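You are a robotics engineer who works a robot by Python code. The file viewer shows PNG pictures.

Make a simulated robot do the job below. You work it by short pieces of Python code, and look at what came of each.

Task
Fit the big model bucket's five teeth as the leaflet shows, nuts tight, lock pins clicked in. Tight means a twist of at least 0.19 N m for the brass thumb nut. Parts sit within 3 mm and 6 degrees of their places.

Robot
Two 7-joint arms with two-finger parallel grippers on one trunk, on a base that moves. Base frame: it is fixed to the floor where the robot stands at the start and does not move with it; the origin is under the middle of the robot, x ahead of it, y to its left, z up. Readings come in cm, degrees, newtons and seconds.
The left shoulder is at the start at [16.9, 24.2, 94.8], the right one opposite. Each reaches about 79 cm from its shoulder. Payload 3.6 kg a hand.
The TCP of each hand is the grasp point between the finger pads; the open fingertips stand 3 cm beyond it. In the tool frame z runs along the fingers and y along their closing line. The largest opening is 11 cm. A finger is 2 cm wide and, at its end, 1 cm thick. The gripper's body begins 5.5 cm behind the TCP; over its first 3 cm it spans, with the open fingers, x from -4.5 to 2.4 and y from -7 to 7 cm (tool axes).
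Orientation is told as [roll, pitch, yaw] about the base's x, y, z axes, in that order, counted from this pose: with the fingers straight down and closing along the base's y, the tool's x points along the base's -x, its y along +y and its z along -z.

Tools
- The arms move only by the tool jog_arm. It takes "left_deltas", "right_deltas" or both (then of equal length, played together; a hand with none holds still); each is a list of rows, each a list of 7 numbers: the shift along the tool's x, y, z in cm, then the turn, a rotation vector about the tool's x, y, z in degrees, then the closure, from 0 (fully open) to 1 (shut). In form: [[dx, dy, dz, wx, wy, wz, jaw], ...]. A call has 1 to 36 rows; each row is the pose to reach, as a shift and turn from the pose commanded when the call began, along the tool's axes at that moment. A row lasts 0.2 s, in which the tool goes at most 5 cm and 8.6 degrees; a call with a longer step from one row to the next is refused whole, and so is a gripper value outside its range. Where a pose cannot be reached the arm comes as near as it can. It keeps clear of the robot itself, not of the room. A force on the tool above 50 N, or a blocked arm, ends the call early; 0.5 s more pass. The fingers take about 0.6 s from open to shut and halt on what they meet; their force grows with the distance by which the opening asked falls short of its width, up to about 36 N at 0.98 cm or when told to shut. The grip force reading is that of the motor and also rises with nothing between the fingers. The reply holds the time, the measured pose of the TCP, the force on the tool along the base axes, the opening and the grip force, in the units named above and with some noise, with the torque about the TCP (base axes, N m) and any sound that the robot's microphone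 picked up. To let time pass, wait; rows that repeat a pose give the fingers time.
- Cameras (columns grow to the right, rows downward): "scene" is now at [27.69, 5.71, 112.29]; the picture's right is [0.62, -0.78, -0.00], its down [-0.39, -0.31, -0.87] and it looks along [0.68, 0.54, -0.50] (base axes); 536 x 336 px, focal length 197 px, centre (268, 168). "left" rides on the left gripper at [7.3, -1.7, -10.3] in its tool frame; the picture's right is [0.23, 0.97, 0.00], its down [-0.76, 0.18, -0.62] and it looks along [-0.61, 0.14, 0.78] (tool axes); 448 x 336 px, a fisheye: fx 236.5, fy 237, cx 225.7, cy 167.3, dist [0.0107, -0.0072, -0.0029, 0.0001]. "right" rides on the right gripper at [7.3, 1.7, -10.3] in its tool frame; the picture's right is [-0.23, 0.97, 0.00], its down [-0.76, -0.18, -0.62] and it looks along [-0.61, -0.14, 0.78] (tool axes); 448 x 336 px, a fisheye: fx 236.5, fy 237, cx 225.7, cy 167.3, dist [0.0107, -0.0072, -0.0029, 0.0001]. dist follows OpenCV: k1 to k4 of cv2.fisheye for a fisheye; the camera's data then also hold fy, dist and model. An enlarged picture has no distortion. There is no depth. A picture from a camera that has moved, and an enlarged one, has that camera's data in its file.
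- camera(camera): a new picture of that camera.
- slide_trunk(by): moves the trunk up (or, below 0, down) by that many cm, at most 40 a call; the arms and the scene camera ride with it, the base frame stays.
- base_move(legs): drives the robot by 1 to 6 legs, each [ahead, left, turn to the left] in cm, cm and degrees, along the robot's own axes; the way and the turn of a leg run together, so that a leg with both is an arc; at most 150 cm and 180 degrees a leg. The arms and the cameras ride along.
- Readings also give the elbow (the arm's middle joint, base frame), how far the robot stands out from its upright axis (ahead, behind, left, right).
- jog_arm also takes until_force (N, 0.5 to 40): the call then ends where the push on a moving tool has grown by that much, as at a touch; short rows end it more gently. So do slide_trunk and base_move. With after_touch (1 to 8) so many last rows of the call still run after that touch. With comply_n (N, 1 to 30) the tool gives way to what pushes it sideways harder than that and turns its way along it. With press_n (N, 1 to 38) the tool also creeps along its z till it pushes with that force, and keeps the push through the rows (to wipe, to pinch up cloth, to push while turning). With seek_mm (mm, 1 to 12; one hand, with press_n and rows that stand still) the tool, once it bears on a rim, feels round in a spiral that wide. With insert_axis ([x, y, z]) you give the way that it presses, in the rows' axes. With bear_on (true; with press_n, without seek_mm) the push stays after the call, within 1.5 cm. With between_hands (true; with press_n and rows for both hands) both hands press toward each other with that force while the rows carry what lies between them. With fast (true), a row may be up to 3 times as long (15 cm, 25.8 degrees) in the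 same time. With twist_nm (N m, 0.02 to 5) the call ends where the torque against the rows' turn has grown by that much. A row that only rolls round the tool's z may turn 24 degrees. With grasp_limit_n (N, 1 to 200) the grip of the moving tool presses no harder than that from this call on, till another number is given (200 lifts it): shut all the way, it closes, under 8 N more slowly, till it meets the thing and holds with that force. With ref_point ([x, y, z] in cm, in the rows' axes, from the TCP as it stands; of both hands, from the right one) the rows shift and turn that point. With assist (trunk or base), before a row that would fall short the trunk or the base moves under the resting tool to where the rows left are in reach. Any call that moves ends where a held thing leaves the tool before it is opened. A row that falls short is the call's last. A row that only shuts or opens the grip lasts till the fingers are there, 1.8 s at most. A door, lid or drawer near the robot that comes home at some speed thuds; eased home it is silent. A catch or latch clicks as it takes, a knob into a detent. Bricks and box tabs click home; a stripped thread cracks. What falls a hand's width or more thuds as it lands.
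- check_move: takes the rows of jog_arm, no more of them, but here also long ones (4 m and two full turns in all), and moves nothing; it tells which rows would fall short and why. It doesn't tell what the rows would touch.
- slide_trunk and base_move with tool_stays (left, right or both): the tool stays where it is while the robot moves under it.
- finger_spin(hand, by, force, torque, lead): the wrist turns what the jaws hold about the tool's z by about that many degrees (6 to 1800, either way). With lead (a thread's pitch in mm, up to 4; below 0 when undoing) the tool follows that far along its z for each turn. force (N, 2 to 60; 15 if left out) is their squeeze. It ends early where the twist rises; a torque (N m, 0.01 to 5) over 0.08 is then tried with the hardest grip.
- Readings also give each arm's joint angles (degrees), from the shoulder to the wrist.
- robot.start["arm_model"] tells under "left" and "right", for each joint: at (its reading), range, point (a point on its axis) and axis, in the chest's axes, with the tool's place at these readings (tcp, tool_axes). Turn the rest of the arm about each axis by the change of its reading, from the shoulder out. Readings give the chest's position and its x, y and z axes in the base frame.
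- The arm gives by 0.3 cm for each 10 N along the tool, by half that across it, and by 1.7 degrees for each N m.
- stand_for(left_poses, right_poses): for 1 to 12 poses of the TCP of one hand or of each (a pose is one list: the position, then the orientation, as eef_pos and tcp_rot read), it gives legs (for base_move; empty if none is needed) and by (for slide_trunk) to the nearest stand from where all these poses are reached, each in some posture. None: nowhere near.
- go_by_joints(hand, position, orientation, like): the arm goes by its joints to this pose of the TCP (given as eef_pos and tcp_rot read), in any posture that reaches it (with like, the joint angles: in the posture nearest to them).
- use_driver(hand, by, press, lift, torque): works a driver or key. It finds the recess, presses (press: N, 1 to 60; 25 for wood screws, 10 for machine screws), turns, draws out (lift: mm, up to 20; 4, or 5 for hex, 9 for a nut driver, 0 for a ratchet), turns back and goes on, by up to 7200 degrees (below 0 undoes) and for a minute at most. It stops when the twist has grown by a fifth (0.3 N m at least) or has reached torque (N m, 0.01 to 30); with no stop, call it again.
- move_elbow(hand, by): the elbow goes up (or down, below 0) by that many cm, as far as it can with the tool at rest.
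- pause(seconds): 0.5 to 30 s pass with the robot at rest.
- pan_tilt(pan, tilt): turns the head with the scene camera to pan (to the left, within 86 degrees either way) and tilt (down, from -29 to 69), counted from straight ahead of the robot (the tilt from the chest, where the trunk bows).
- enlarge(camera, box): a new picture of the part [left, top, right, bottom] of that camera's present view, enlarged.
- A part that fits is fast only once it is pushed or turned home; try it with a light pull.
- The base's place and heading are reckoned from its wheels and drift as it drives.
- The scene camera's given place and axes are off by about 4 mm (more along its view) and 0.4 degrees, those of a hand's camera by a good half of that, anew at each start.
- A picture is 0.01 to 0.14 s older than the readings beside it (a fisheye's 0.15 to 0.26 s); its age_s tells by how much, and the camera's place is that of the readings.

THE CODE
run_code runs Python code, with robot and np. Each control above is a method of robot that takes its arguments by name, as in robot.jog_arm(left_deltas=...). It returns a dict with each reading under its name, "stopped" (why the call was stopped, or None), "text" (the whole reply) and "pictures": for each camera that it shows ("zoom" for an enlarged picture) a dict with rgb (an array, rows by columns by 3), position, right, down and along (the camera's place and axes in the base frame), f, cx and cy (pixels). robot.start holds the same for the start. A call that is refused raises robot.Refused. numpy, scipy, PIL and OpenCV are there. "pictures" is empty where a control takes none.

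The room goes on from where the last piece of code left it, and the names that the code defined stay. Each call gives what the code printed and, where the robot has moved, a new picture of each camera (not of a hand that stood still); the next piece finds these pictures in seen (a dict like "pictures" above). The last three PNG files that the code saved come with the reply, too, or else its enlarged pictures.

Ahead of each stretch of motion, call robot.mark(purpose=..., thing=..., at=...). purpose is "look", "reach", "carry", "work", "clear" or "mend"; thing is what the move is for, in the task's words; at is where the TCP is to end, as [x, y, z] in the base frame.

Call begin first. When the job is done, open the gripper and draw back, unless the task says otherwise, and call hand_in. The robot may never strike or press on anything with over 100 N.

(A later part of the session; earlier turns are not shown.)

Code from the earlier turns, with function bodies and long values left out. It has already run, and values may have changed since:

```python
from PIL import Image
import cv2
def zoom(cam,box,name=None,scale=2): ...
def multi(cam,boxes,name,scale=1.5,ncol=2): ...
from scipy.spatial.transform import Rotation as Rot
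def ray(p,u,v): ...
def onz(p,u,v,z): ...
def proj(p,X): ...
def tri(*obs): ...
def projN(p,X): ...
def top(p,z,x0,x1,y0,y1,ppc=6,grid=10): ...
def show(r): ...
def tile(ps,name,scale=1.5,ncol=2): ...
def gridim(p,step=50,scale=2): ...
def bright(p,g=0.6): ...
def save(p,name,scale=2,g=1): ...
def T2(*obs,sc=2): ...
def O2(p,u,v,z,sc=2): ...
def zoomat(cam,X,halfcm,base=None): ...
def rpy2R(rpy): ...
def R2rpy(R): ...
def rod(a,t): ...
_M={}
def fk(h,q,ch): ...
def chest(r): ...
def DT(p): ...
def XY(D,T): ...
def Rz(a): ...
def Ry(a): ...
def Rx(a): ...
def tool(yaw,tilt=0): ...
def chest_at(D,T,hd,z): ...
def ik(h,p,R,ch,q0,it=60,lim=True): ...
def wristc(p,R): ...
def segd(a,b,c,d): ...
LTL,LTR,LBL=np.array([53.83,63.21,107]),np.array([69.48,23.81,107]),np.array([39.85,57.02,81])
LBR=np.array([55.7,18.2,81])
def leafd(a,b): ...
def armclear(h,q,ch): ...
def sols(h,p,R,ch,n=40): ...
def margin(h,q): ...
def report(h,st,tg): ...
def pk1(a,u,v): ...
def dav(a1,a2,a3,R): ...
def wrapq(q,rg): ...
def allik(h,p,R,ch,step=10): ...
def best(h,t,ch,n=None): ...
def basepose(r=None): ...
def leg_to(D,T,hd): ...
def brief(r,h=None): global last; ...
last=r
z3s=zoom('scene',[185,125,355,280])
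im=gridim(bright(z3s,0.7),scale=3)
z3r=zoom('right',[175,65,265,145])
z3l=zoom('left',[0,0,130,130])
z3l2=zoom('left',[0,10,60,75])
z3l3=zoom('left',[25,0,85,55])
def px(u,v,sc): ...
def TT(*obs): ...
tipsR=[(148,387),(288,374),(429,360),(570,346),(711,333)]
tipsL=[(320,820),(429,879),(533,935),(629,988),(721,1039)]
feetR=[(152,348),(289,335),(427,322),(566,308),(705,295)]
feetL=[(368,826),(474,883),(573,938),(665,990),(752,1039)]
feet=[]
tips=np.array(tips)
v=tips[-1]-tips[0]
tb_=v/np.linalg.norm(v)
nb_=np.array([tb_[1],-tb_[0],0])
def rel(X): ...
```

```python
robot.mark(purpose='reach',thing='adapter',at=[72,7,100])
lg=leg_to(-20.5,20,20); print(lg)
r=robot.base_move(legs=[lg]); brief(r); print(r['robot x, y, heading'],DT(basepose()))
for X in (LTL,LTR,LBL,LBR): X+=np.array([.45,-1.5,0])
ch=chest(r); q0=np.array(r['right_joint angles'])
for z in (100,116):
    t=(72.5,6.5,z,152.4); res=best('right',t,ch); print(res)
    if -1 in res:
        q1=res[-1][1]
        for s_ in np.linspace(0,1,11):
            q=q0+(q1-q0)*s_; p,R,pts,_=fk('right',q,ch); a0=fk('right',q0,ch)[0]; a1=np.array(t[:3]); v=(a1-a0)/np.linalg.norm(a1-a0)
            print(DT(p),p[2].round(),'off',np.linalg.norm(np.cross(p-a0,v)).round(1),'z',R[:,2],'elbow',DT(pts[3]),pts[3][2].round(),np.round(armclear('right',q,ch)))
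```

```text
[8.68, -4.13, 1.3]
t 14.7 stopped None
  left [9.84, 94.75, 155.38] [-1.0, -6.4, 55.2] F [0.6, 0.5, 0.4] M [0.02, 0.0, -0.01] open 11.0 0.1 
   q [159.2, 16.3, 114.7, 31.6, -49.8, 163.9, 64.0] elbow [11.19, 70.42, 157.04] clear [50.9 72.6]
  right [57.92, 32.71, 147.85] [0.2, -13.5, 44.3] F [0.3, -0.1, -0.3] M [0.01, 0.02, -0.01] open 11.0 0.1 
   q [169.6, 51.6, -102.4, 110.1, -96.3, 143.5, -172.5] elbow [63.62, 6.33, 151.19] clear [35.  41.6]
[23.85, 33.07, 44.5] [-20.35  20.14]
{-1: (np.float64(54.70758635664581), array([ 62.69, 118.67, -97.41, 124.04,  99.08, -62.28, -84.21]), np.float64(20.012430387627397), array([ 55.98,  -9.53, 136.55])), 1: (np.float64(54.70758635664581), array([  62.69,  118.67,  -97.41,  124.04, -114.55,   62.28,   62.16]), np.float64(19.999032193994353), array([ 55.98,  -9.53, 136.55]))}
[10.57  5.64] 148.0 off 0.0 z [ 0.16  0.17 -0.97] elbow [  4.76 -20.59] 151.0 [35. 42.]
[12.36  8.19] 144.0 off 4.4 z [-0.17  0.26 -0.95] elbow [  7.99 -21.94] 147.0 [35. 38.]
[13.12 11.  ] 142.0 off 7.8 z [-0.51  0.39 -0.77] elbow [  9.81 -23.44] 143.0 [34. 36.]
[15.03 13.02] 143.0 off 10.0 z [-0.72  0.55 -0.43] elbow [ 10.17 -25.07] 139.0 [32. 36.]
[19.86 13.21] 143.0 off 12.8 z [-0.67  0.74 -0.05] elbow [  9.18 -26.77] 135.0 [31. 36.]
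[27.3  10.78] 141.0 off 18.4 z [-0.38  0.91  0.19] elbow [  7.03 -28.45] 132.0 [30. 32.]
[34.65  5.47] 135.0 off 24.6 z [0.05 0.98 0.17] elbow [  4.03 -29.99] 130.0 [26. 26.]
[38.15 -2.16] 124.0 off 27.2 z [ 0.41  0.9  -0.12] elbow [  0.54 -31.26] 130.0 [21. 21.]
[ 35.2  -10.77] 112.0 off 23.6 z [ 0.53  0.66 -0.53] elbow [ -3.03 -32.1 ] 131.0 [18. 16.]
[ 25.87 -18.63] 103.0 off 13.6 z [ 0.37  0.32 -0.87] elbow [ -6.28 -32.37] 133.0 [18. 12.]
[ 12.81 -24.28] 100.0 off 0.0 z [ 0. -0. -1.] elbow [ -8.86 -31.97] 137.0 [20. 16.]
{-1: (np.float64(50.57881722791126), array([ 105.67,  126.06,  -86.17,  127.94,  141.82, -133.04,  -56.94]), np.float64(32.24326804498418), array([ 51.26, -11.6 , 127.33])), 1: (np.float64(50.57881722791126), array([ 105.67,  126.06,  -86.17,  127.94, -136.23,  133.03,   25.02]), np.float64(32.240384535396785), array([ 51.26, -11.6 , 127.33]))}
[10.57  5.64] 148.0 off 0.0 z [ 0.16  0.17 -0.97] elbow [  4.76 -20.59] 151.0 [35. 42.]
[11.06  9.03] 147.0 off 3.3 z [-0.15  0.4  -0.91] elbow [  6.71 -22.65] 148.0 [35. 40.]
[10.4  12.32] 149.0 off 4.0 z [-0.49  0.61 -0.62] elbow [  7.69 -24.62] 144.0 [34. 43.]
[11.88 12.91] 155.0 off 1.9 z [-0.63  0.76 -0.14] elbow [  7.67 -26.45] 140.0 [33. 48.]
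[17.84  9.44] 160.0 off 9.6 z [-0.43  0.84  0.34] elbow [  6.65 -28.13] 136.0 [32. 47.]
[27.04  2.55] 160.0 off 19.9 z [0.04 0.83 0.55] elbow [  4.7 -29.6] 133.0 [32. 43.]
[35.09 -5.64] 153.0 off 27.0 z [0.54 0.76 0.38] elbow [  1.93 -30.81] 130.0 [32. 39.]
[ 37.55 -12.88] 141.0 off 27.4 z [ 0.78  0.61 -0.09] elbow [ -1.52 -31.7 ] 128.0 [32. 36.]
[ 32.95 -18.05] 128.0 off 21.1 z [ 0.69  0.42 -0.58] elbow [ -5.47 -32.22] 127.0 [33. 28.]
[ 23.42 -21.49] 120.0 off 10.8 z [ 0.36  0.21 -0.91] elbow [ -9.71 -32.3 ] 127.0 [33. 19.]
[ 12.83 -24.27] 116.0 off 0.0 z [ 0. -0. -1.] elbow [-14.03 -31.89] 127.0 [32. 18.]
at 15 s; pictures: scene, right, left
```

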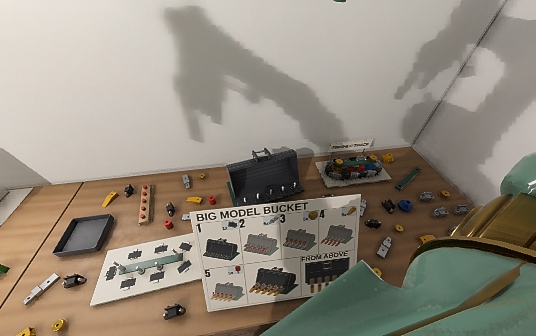

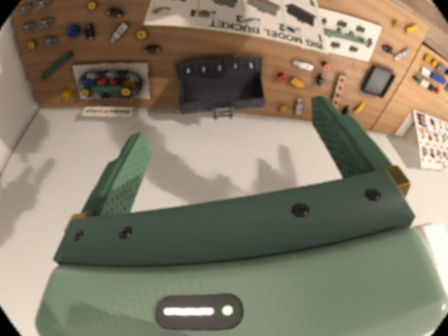

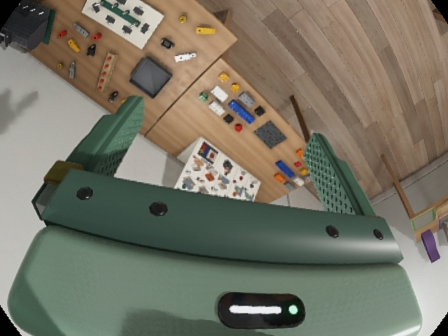

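```python
S4=dict(seen); CUR=dict(seen)
z4r=zoom('right',[175,45,268,130]); z4s=zoom('scene',[215,140,315,215]); z4l=zoom('left',[0,0,60,60])
z4rp=zoom('right',[60,0,170,70]); z4sp=zoom('scene',[345,190,445,265])
def pathinfo(h,q0,q1,ch,n=21):
    a0=fk(h,q0,ch)[0]; a1=fk(h,q1,ch)[0]; v=(a1-a0)/np.linalg.norm(a1-a0); off=0;cl=99;L=0;pp=a0;zmin=999
    for s_ in np.linspace(0,1,n):
        q=q0+(q1-q0)*s_; p,R,pts,_=fk(h,q,ch); off=max(off,np.linalg.norm(np.cross(p-a0,v))); cl=min(cl,*armclear(h,q,ch)); L+=np.linalg.norm(p-pp); pp=p; zmin=min(zmin,p[2])
    return np.round([off,cl,L,zmin],1)
for z in (96,102):
  for q in allik('right',[72.5,6.5,z],tool(152.4),ch):
    if q[2]<0 and q[5]<0 and fk('right',q,ch)[2][3][2]>120: print(z,q.round(),pathinfo('right',q0,q,ch),fk('right',q,ch)[2][3][2].round())
tile([z4rp,z4sp],'a.png',1.5)
```

```text
96 [-59. 146. -48. 120. -74. -34. 111.] [20.9  8.2 83.7 96. ] 140.0
96 [-51. 140. -48. 120. -79. -24. 106.] [21.   7.8 81.3 96. ] 142.0
96 [-43. 135. -48. 120. -84. -14. 101.] [21.1  7.7 79.7 96. ] 143.0
96 [-33. 129. -49. 120. -89.  -3.  97.] [21.2  7.5 78.8 96. ] 144.0
96 [-22. 124. -53. 120.  91.  -7. -85.] [20.9  8.9 80.7 96. ] 144.0
96 [ -9. 119. -59. 120.  91. -17. -85.] [22.9  9.2 84.3 96. ] 143.0
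96 [  7. 115. -68. 120.  91. -28. -84.] [24.7  9.4 88.  96. ] 141.0
96 [ 27. 113. -80. 120.  91. -38. -84.] [26.2  9.9 91.4 96. ] 139.0
96 [ 49. 113. -95. 120.  92. -49. -83.] [27.4 11.  94.3 96. ] 137.0
96 [  70.  114. -109.  120.   92.  -59.  -83.] [28.2 11.9 96.7 96. ] 134.0
96 [  87.  118. -119.  120.   93.  -70.  -82.] [28.9 13.  98.9 96. ] 130.0
96 [ 101.  122. -126.  120.   93.  -80.  -82.] [ 29.7  14.1 101.1  96. ] 127.0
96 [ 113.  127. -130.  120.   94.  -91.  -81.] [ 30.5  14.8 103.6  96. ] 123.0
102 [-40. 147. -57. 125. -98. -25. 123.] [ 21.6   8.9  80.9 101.1] 148.0
102 [ -31.  142.  -57.  125. -115.  -15.  132.] [ 22.2  10.4  80.7 101.4] 149.0
102 [ -11.  133.  -60.  125.  132.  -12. -124.] [ 21.9  12.3  82.  102. ] 149.0
102 [   0.  129.  -63.  125.  113.  -21. -104.] [ 22.3  11.3  81.7 102. ] 148.0
102 [ 13. 126. -68. 125. 107. -32. -96.] [ 23.5  11.3  84.1 102. ] 146.0
102 [ 28. 123. -75. 125. 104. -42. -91.] [ 24.8  11.6  87.1 102. ] 144.0
102 [ 44. 121. -84. 125. 103. -53. -88.] [ 25.9  12.   90.1 102. ] 141.0
102 [ 60. 121. -93. 125. 103. -64. -85.] [ 26.8  12.7  92.9 102. ] 138.0
102 [  77.  122. -101.  125.  103.  -75.  -82.] [ 27.7  13.6  95.6 102. ] 134.0
102 [  92.  124. -109.  125.  104.  -87.  -80.] [ 28.4  14.2  98.2 102. ] 130.0
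102 [ 105.  128. -115.  125.  105.  -98.  -77.] [ 29.2  14.7 100.8 102. ] 126.0
102 [ 117.  131. -119.  125.  107. -110.  -74.] [ 30.   15.1 103.6 102. ] 122.0
at 15 s; pictures: a.png
```

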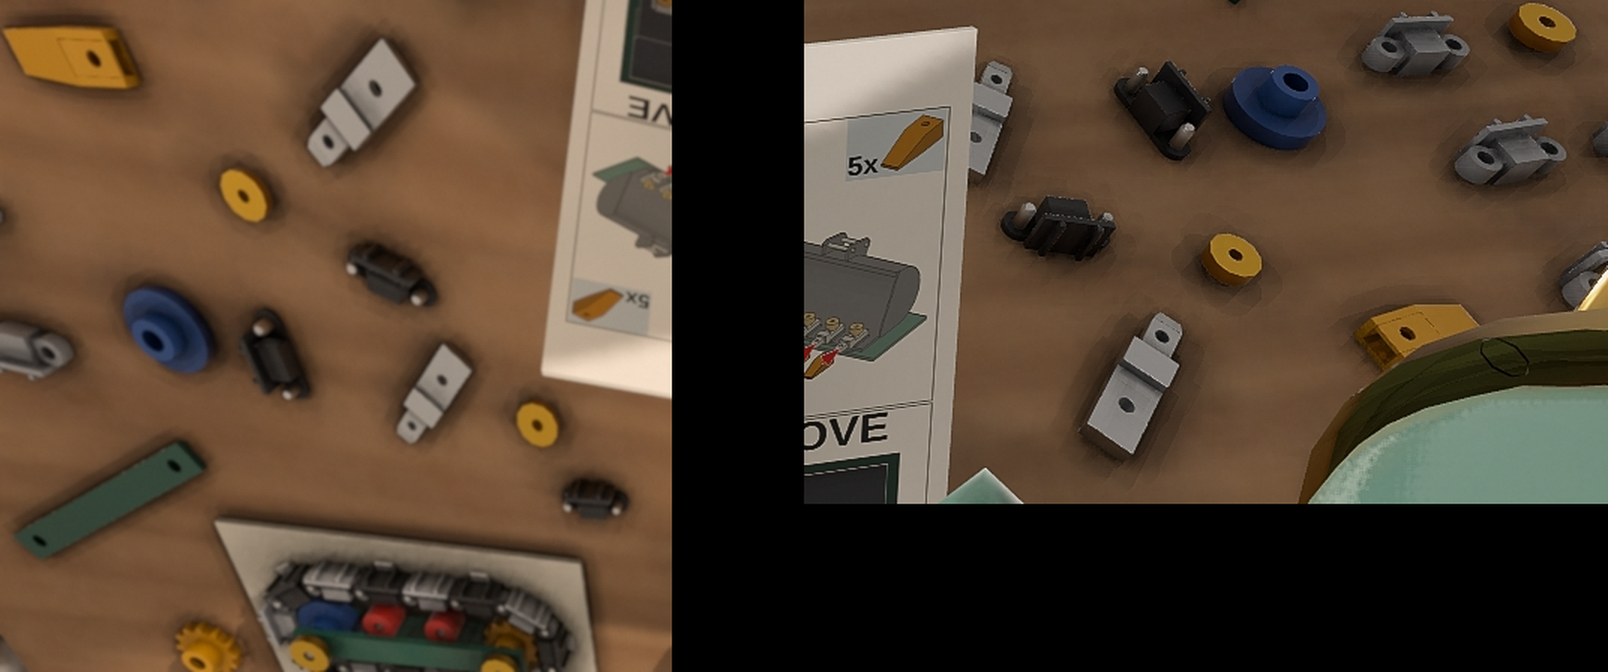

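```python
from scipy.optimize import minimize
def plen(h,q0,q1,ch,n=9):
    P=[];cl=99
    for s_ in np.linspace(0,1,n):
        q=q0+(q1-q0)*s_; p,R,pts,_=fk(h,q,ch); P.append(p+3*R[:,2]); cl=min(cl,leafd(wristc(p,R),p+3*R[:,2]))
    P=np.array(P); return np.linalg.norm(np.diff(P,axis=0),axis=1).sum(),cl,P[:,2].min()
def via(h,q0,q1,ch,j6max=-12,zmin=112):
    rg=_M[h][5]
    def f(q):
        a=plen(h,q0,q,ch); b=plen(h,q,q1,ch)
        return a[0]+b[0]+5*max(0,15-min(a[1],b[1]))+3*max(0,zmin-a[2])+0.04*(np.linalg.norm(q-q0)+np.linalg.norm(q1-q))
    bd=[(lo+8,hi-8) for lo,hi in rg]; bd[5]=(-60,j6max)
    x0=q0+(q1-q0)*0.78; x0[5]=min(x0[5],j6max)
    o=minimize(f,x0,bounds=bd,method='Powell',options=dict(maxfev=1500,xtol=1,ftol=1e-3)); return o.x,o.fun
q1,ok=ik('right',np.array([72.5,6.5,100]),tool(152.4),ch,[62,119,-97,124,99,-62,-84]); print(q1)
qv,fv=via('right',q0,q1,ch); print(qv,fv,pathinfo('right',q0,qv,ch),pathinfo('right',qv,q1,ch))
for qa,qb in ((q0,qv),(qv,q1)):
    for s_ in np.linspace(0,1,7):
        q=qa+(qb-qa)*s_; p,R,pts,_=fk('right',q,ch); print(DT(p),p[2].round(),'z',R[:,2],'elbow',DT(pts[3]),pts[3][2].round(),np.round(armclear('right',q,ch)))
```

```text
[ 62.07 118.63 -97.01 124.06  99.11 -61.95 -84.25]
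[  78.89  133.76 -102.97  134.43   24.16  -12.54 -109.68] 95.1266485487405 [ 12.8  15.   56.3 113.5] [  3.9  15.2  19.8 100. ]
[10.57  5.64] 148.0 z [ 0.16  0.17 -0.97] elbow [  4.76 -20.59] 151.0 [35. 42.]
[14.52  7.04] 142.0 z [-0.24  0.33 -0.91] elbow [  8.47 -24.01] 144.0 [34. 35.]
[16.55  8.51] 137.0 z [-0.56  0.55 -0.62] elbow [  7.98 -27.3 ] 136.0 [32. 30.]
[20.17  7.71] 135.0 z [-0.55  0.81 -0.21] elbow [  3.65 -30.15] 131.0 [31. 28.]
[25.72  2.51] 131.0 z [-0.15  0.99  0.03] elbow [ -3.3  -32.06] 128.0 [25. 24.]
[28.71 -7.7 ] 123.0 z [ 0.39  0.91 -0.1 ] elbow [-11.14 -32.43] 130.0 [21. 18.]
[ 23.72 -20.83] 114.0 z [ 0.71  0.51 -0.48] elbow [-18.01 -30.74] 135.0 [24. 15.]
[ 23.72 -20.83] 114.0 z [ 0.71  0.51 -0.48] elbow [-18.01 -30.74] 135.0 [24. 15.]
[ 23.5  -22.77] 111.0 z [ 0.7  0.4 -0.6] elbow [-16.5  -31.09] 135.0 [23. 16.]
[ 22.52 -24.25] 108.0 z [ 0.63  0.29 -0.72] elbow [-14.97 -31.37] 136.0 [23. 16.]
[ 20.83 -25.17] 106.0 z [ 0.53  0.19 -0.83] elbow [-13.41 -31.6 ] 136.0 [22. 16.]
[ 18.54 -25.47] 103.0 z [ 0.38  0.11 -0.92] elbow [-11.85 -31.77] 137.0 [22. 16.]
[ 15.8  -25.16] 101.0 z [ 0.2   0.04 -0.98] elbow [-10.3  -31.88] 137.0 [21. 16.]
[ 12.82 -24.27] 100.0 z [ 0. -0. -1.] elbow [ -8.77 -31.94] 137.0 [20. 16.]
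at 15 s; pictures: none, as the robot has not moved
```

```python
def goq(h,q):
    p,R,_,_=fk(h,q,chest(last))
    r=robot.go_by_joints(hand=h,position=[float(x) for x in p],orientation=[float(x) for x in R2rpy(R)],like=[float(x) for x in q]); brief(r,h); return r
robot.mark(purpose='reach',thing='adapter',at=[72.5,6.5,100])
r=goq('right',qv)
if np.abs(np.array(r['right_joint angles'])-qv).max()<35: r=goq('right',q1)
```

```text
t 18.2 stopped None
  right [80.91, 14.16, 113.49] [-5.1, 61.0, -150.6] F [-0.7, 0.5, -0.8] M [0.0, -0.02, -0.02] open 11.0 0.0 
   q [77.8, 133.4, -102.6, 134.4, 19.8, -12.3, -105.2] elbow [47.14, -12.25, 135.11] clear [24.  15.2]
t 20.3 stopped None
  right [72.27, 6.3, 100.16] [0.0, 0.0, 152.1] F [0.3, 0.0, -0.3] M [0.02, 0.03, -0.01] open 11.0 0.1 
   q [56.6, 119.1, -93.6, 124.5, 99.4, -58.7, -84.9] elbow [55.98, -9.0, 138.21] clear [20.4 15.8]
at 20 s; pictures: scene, right
```

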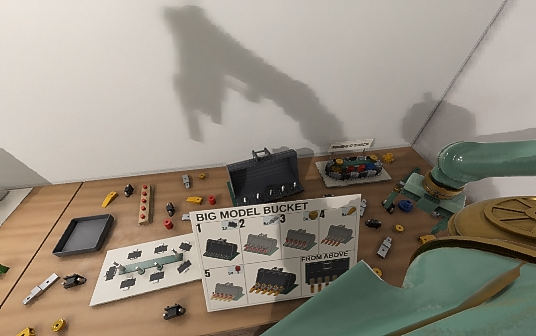

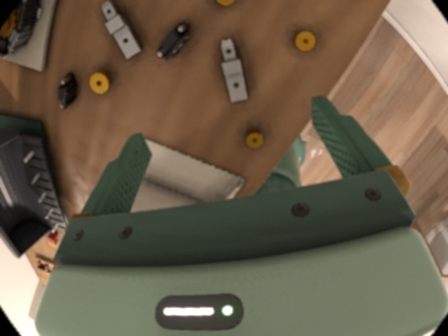

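```python
CUR.update(seen)
g1=zoom('scene',[375,135,485,235]); save(g1,'a.png',3,0.7)
a1=zoom('right',[195,32,271,108]); save(a1,'b.png',3,0.8)
b1=zoom('right',[0,110,140,260]); save(b1,'c.png',3,0.6)
a2=zoom('right',[85,0,155,66]); n1z=zoom('right',[230,115,280,165]); n2z=zoom('right',[280,16,330,66])
print({k:v for k,v in a1.items() if k!='rgb'})
```

```text
{'position': array([ 78.01,   1.45, 110.55]), 'right': array([-0.66, -0.76,  0.  ]), 'down': array([-0.59,  0.51,  0.62]), 'along': array([-0.47,  0.41, -0.78]), 'f': 1137.4, 'cx': 183.3, 'cy': 738.4, 'age_s': 0.173}
at 20 s; pictures: a.png, b.png, c.png
```

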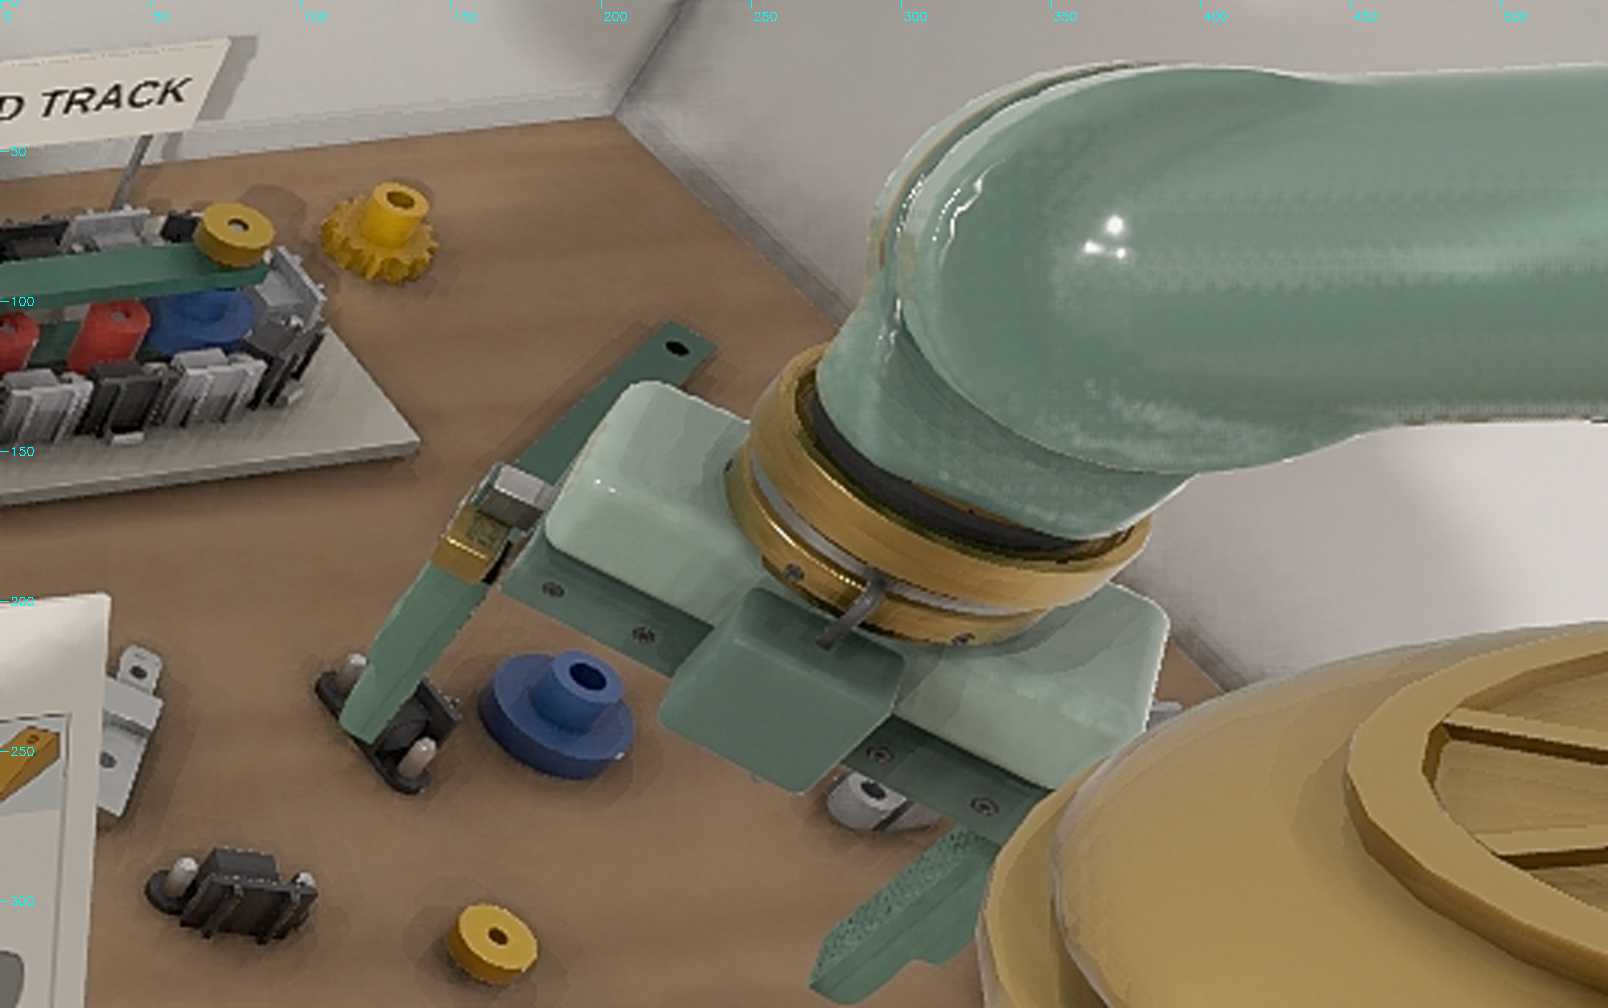

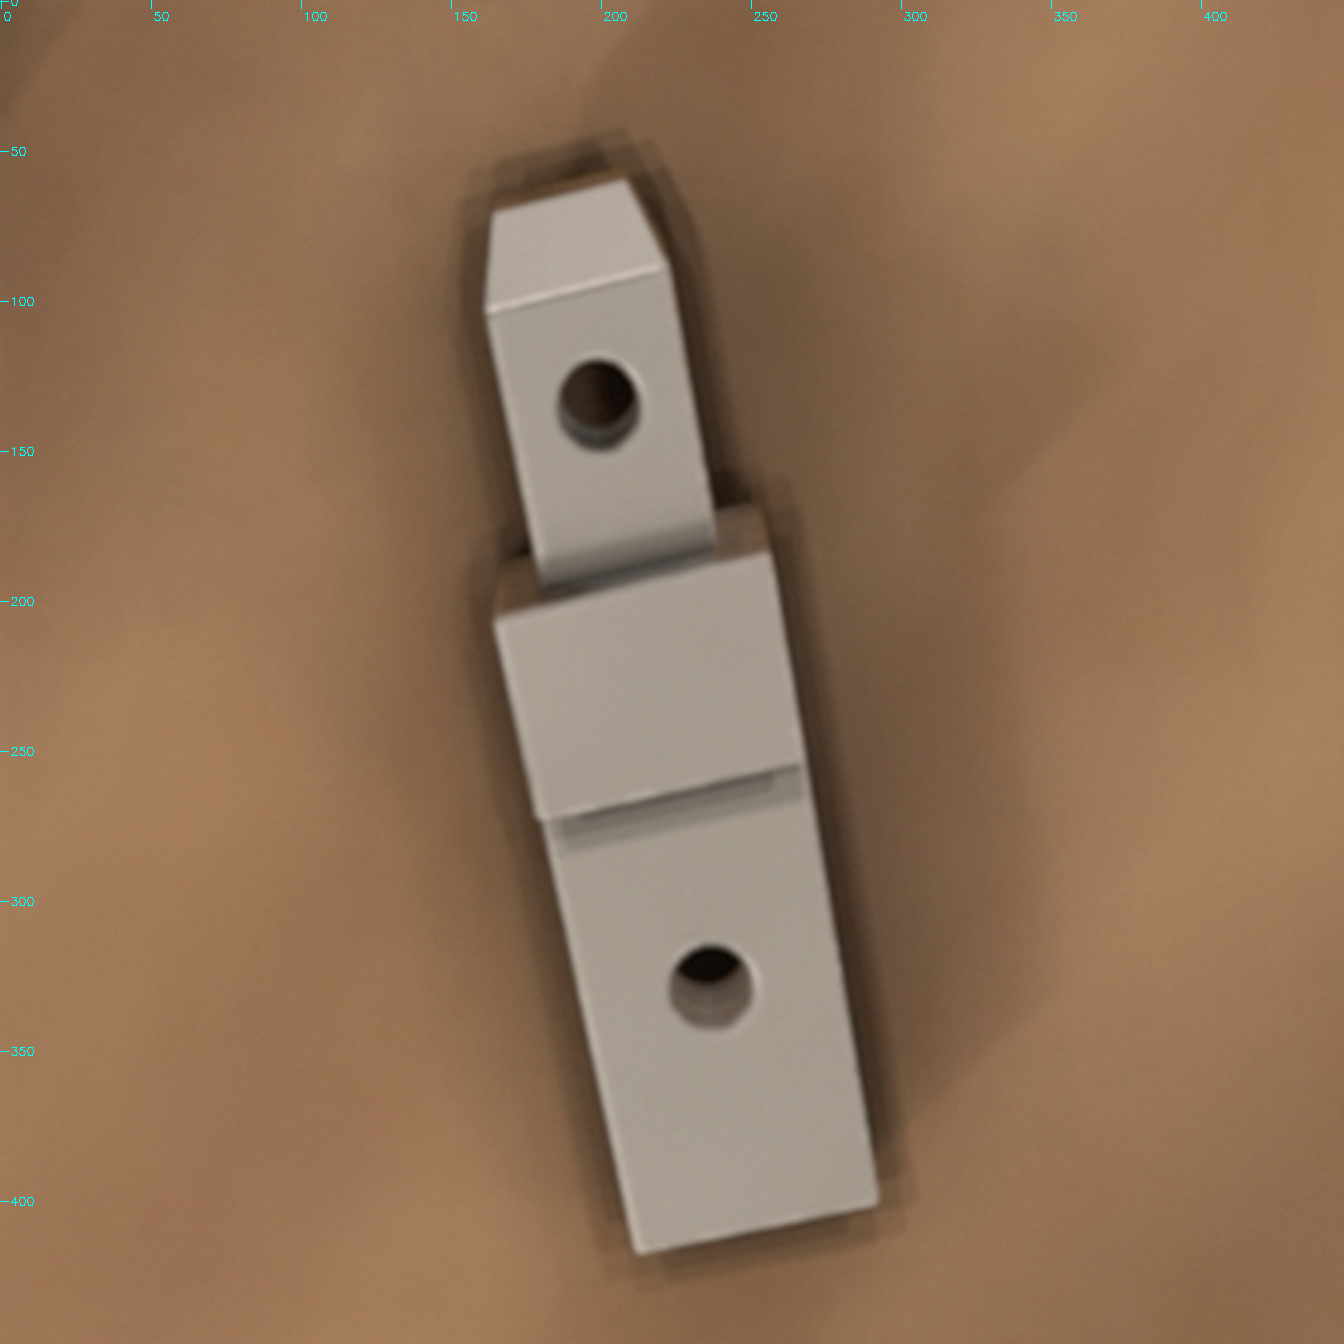

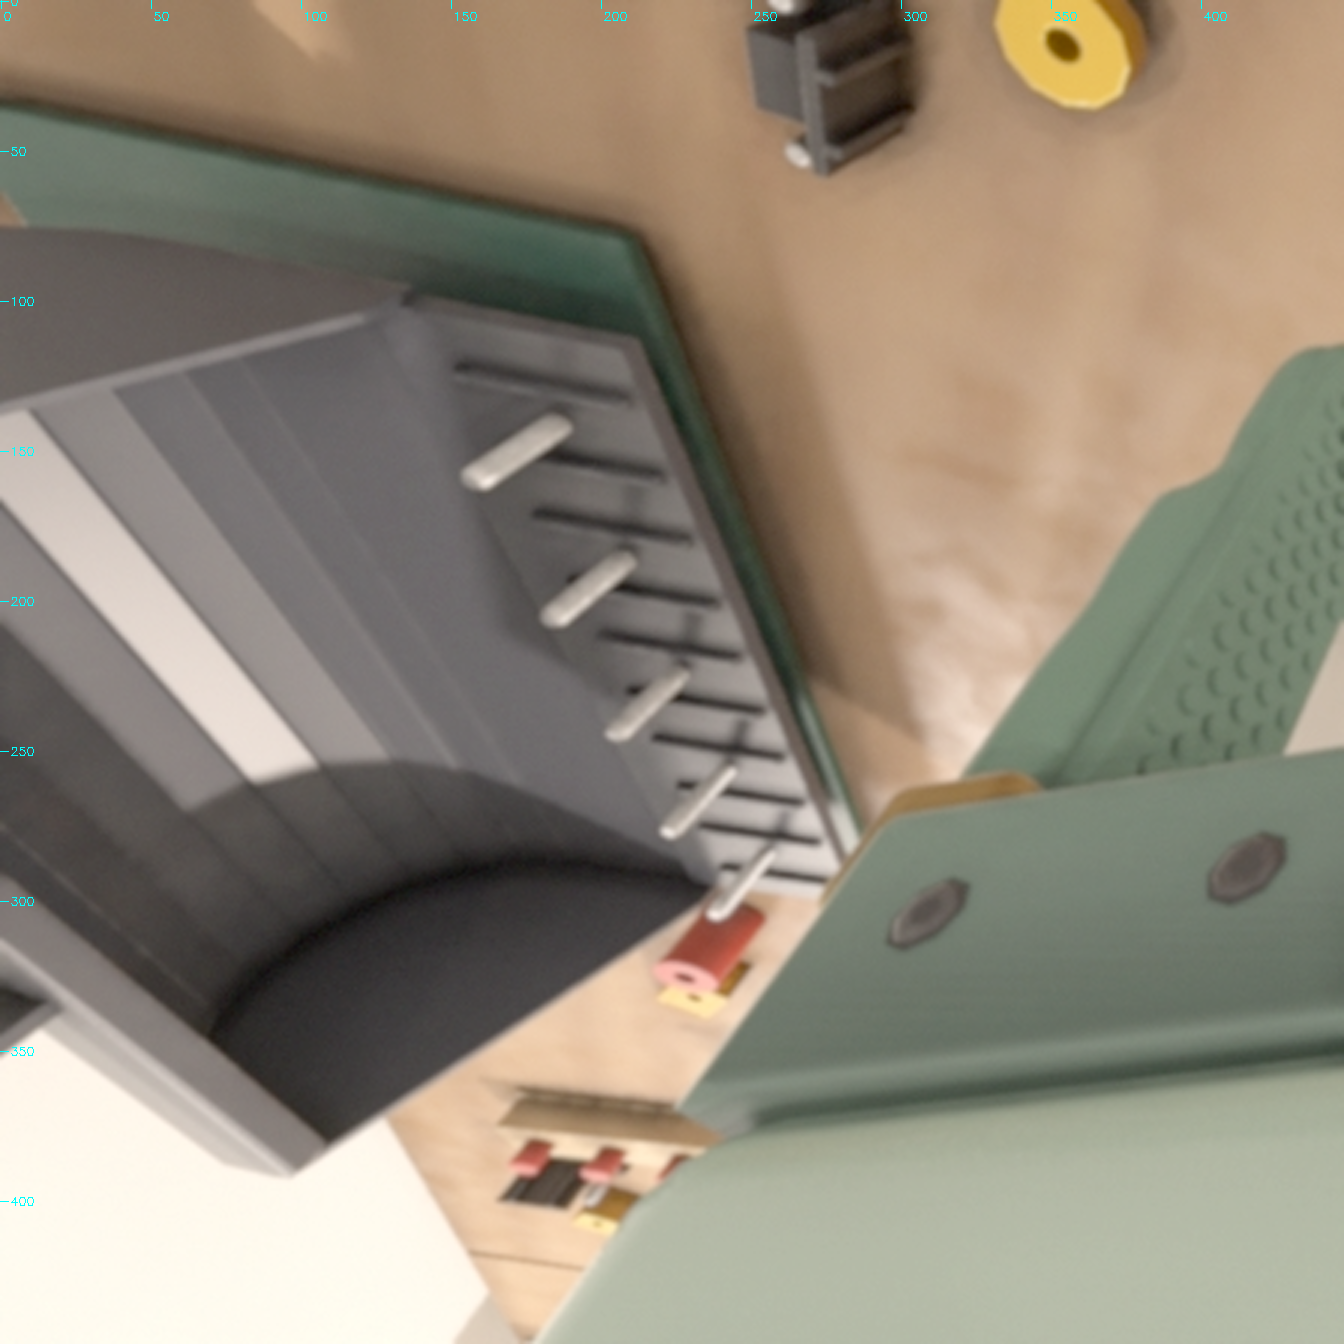

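```python
np.set_printoptions(precision=3,suppress=True,linewidth=160)
P=[robot.camera(camera='right') for _ in range(5)]
for r_ in P: print(r_['pictures']['right']['position'],r_['pictures']['right']['along'],r_.get('right_eef_pos'),r_.get('right_tcp_rot'))
print('hole1',TT((a1,711,987,3),(z4sp,1127-804,405,1.5),(z4rp,375,88,1.5)))
print('hole2',TT((a1,599,405,3),(z4sp,1163-804,337,1.5),(z4rp,328,143,1.5)))
for nm,uv,z in (('h1',(711,987),81.7),('h2',(599,405),82.2),('tail',(637,1254),81.7),('tail',(879,1203),81.7),('cF',(495,621),82.6),('cF',(771,550),82.6),('cB',(538,821),82.6),('cB',(803,763),82.6),('n',(487,316),82.2),('n',(669,265),82.2),('nt',(494,213),82.0),('nt',(627,178),82.0),('cfoot',(757,503),80.6)):
    print(nm,O2(a1,*uv,z,3))
```

```text
[ 78.01   1.45 110.55] [-0.471  0.407 -0.782] None None
[ 78.01   1.45 110.55] [-0.471  0.407 -0.782] None None
[ 78.01   1.45 110.55] [-0.471  0.407 -0.782] None None
[ 78.01   1.45 110.55] [-0.471  0.407 -0.782] None None
[ 78.01   1.45 110.55] [-0.471  0.407 -0.782] None None
hole1 (array([69.533,  7.246, 80.854]), [0.27, 0.59, 0.47])
hole2 (array([73.645,  5.032, 81.014]), [0.28, 0.56, 0.43])
h1 [69.74   6.819 81.7  ]
h2 [73.775  4.627 82.2  ]
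tail [68.354  8.794 81.7  ]
tail [67.324  6.896 81.7  ]
cF [73.227  6.141 82.6  ]
cF [72.237  4.239 82.6  ]
cB [71.902  6.86  82.6  ]
cB [70.874  5.007 82.6  ]
n [74.762  4.868 82.2  ]
n [74.139  3.646 82.2  ]
nt [75.203  4.412 82.   ]
nt [74.737  3.537 82.   ]
cfoot [72.169  4.307 80.6  ]
at 20 s; pictures: none, as the robot has not moved
```

```python
from scipy.spatial.transform import Slerp
def camR(p):
    U,_,V=np.linalg.svd(np.array([p['right'],p['down'],p['along']],float).T); return U@V
# nominal mounts (tool frame)
def mount_nom(h):
    sgn=1 if h=='left' else -1
    U,_,V=np.linalg.svd(np.array([[.227*sgn,.974,0],[-.762,.178*sgn,-.623],[-.607,.141*sgn,.782]]).T)
    return np.array([7.3,-1.7*sgn,-10.3]),U@V
MO={h:mount_nom(h) for h in ('left','right')}
MS={'left':[],'right':[]}
def addmount(r,h):
    if h in r['pictures']:
        p=r['pictures'][h]; R=rpy2R(r[h+'_tcp_rot']); MS[h].append((R.T@(p['position']-np.array(r[h+'_eef_pos'])),Rot.from_matrix(R.T@camR(p)).as_quat()))
for h in MS: addmount(robot.start,h); print(h,MS[h],MO[h][0],Rot.from_matrix(MO[h][1]).as_quat())
def tp(h,p):
    R=camR(p)@MO[h][1].T; return np.array(p['position'])-R@MO[h][0],R
def pose(h):
    p=robot.camera(camera=h)['pictures'][h]; CUR[h]=p; return tp(h,p)
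JAW={'left':0.,'right':0.}
def jawfor(w): return 1-w/11.
def mkrows(p0,Rs,j0,wps,vmax=4.5,wmax=8.0,blend=4.0,ease=True,hold=0):
    P=[p0]+[np.array(w[0],float) for w in wps]; Rr=[Rs]+[w[1] for w in wps]; J=[j0]+[w[2] for w in wps]
    n=len(wps); sl=Slerp(np.arange(n+1),Rot.from_matrix(np.array(Rr)))
    S=np.linspace(0,n,n*200+1); pos=np.array([np.interp(S,np.arange(n+1),np.array(P)[:,k]) for k in range(3)]).T
    L=[np.linalg.norm(P[i+1]-P[i]) for i in range(n)]
    for i in range(1,n):
        if min(L[i-1],L[i])<1e-3: continue
        fa=min(.5,blend/L[i-1]); fb=min(.5,blend/L[i]); A=P[i]+(P[i-1]-P[i])*fa; B=P[i]+(P[i+1]-P[i])*fb
        m=(S>=i-fa)&(S<=i+fb); t=np.where(S[m]<i,.5*(S[m]-i+fa)/fa,.5+.5*(S[m]-i)/fb)[:,None]
        pos[m]=(1-t)**2*A+2*t*(1-t)*P[i]+t**2*B
    rot=sl(S); jw=np.interp(S,np.arange(n+1),J)
    c=np.maximum(np.linalg.norm(np.diff(pos,axis=0),axis=1)/vmax,np.degrees((rot[:-1].inv()*rot[1:]).magnitude())/wmax)
    c=np.maximum(c,np.abs(np.diff(jw))/0.3)+1e-9; C=np.r_[0,np.cumsum(c)]; tot=C[-1]
    N=max(1,int(np.ceil(tot+(1.2 if ease and tot>0.8 else 0)))); w=np.ones(N)
    if ease and N>=3:
        w[0]=.55; w[-1]=.35
        while (w/w.sum()*tot).max()>1.0: N+=1; w=np.ones(N); w[0]=.55; w[-1]=.35
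    cs=np.cumsum(w)/w.sum()*tot; ss=np.interp(cs,C,S); rows=[];ab=[]
    for s_ in ss:
        p=np.array([np.interp(s_,S,pos[:,k]) for k in range(3)]); R=sl(min(s_,n)).as_matrix(); ab.append((p,R))
        rows.append([*(Rs.T@(p-p0)),*np.degrees(Rot.from_matrix(Rs.T@R).as_rotvec()),float(np.clip(np.interp(s_,S,jw),0,1))])
    rows+= [rows[-1]]*hold
    return [[round(float(x),4) for x in r_] for r_ in rows],ab
def track(h,ab,q=None):
    q=np.array(last[h+'_joint angles']) if q is None else q; ch=chest(last); cl=[];mg=[]
    for p,R in ab:
        q,ok=ik(h,p,R,ch,q); cl.append(armclear(h,q,ch)); mg.append(margin(h,q) if ok else -1)
    print('  plan: rows',len(ab),'min clear',np.min(cl,0).round(1),'min margin',round(min(mg)),'q end',q.round()); return q
LOG=[]
def go(h,wps,dry=False,vmax=4.5,wmax=8.0,blend=4.0,ease=True,hold=0,quiet=False,**kw):
    p0,Rs=pose(h); wps=[(w[0],w[1] if len(w)>1 and w[1] is not None else Rs,w[2] if len(w)>2 else JAW[h]) for w in wps]
    rows,ab=mkrows(p0,Rs,JAW[h],wps,vmax,wmax,blend,ease,hold)
    if dry:
        track(h,ab); print('  ',robot.check_move(**{h+'_deltas':rows})['text']); return rows
    r=robot.jog_arm(**{h+'_deltas':rows},**kw); JAW[h]=rows[-1][6]; after(r,h,wps[-1]); return r
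def after(r,h,wp=None):
    addmount(r,h); brief(r,h); CUR.update({k:v for k,v in r['pictures'].items() if k!='zoom'}); p,R=pose(h); LOG.append((h,p,R,r['t']))
    if wp is not None: print('   exact',p,R2rpy(R),'err',p-np.array(wp[0]),np.degrees(Rot.from_matrix(R@wp[1].T).as_rotvec()))
    else: print('   exact',p,R2rpy(R))
def dirv(a): return np.array([np.cos(np.radians(a)),np.sin(np.radians(a)),0])
print(pose('right')[0],R2rpy(pose('right')[1]))
gp=np.array([69.74,6.82,0])+1.8*dirv(-28.5)
robot.mark(purpose='reach',thing='adapter',at=[gp[0],gp[1],84])
r=go('right',[([gp[0],gp[1],88.5],tool(151.5),jawfor(4.5))])
```

```text
left [(array([  7.4  ,  -1.777, -10.247]), array([-0.259, -0.207,  0.587,  0.739]))] [  7.3  -1.7 -10.3] [-0.258 -0.205  0.587  0.739]
right [(array([  7.19,   1.58, -10.31]), array([-0.205, -0.258,  0.74 ,  0.587]))] [  7.3   1.7 -10.3] [-0.205 -0.258  0.739  0.587]
[ 72.347   6.354 100.247] [  0.016   0.019 152.202]
t 21.6 stopped None
  right [71.38, 6.07, 88.27] [-0.2, 0.0, 151.6] F [-0.4, -0.3, -1.0] M [0.02, -0.02, -0.01] open 4.54 0.1 
   q [52.9, 102.3, -109.7, 112.8, 77.5, -37.5, -76.6] elbow [62.92, -6.28, 131.94] clear [16.3 15.7]
  >> right joints allow a turn about the tool's z of: [250.0, -90.0]
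   exact [71.361  5.915 88.535] [ -0.346   0.039 151.74 ] err [ 0.039 -0.046  0.035] [ 0.286 -0.199  0.24 ]
at 22 s; pictures: scene, right
```

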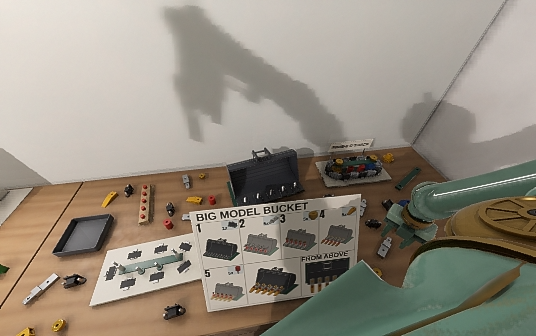

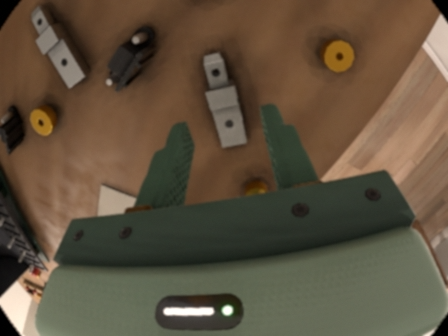

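```python
a1b=zoom('right',[172,48,276,152]); save(a1b,'a.png',3,0.8)
a2b=zoom('right',[15,0,105,95]); save(a2b,'b.png',2,0.8)
save(a2,'c.png',2,0.8)
n2b=zoom('right',[305,22,373,90]); fR=zoom('right',[140,90,320,210]); g2=zoom('scene',[360,180,460,270])
```

```text
at 22 s; pictures: a.png, b.png, c.png
```

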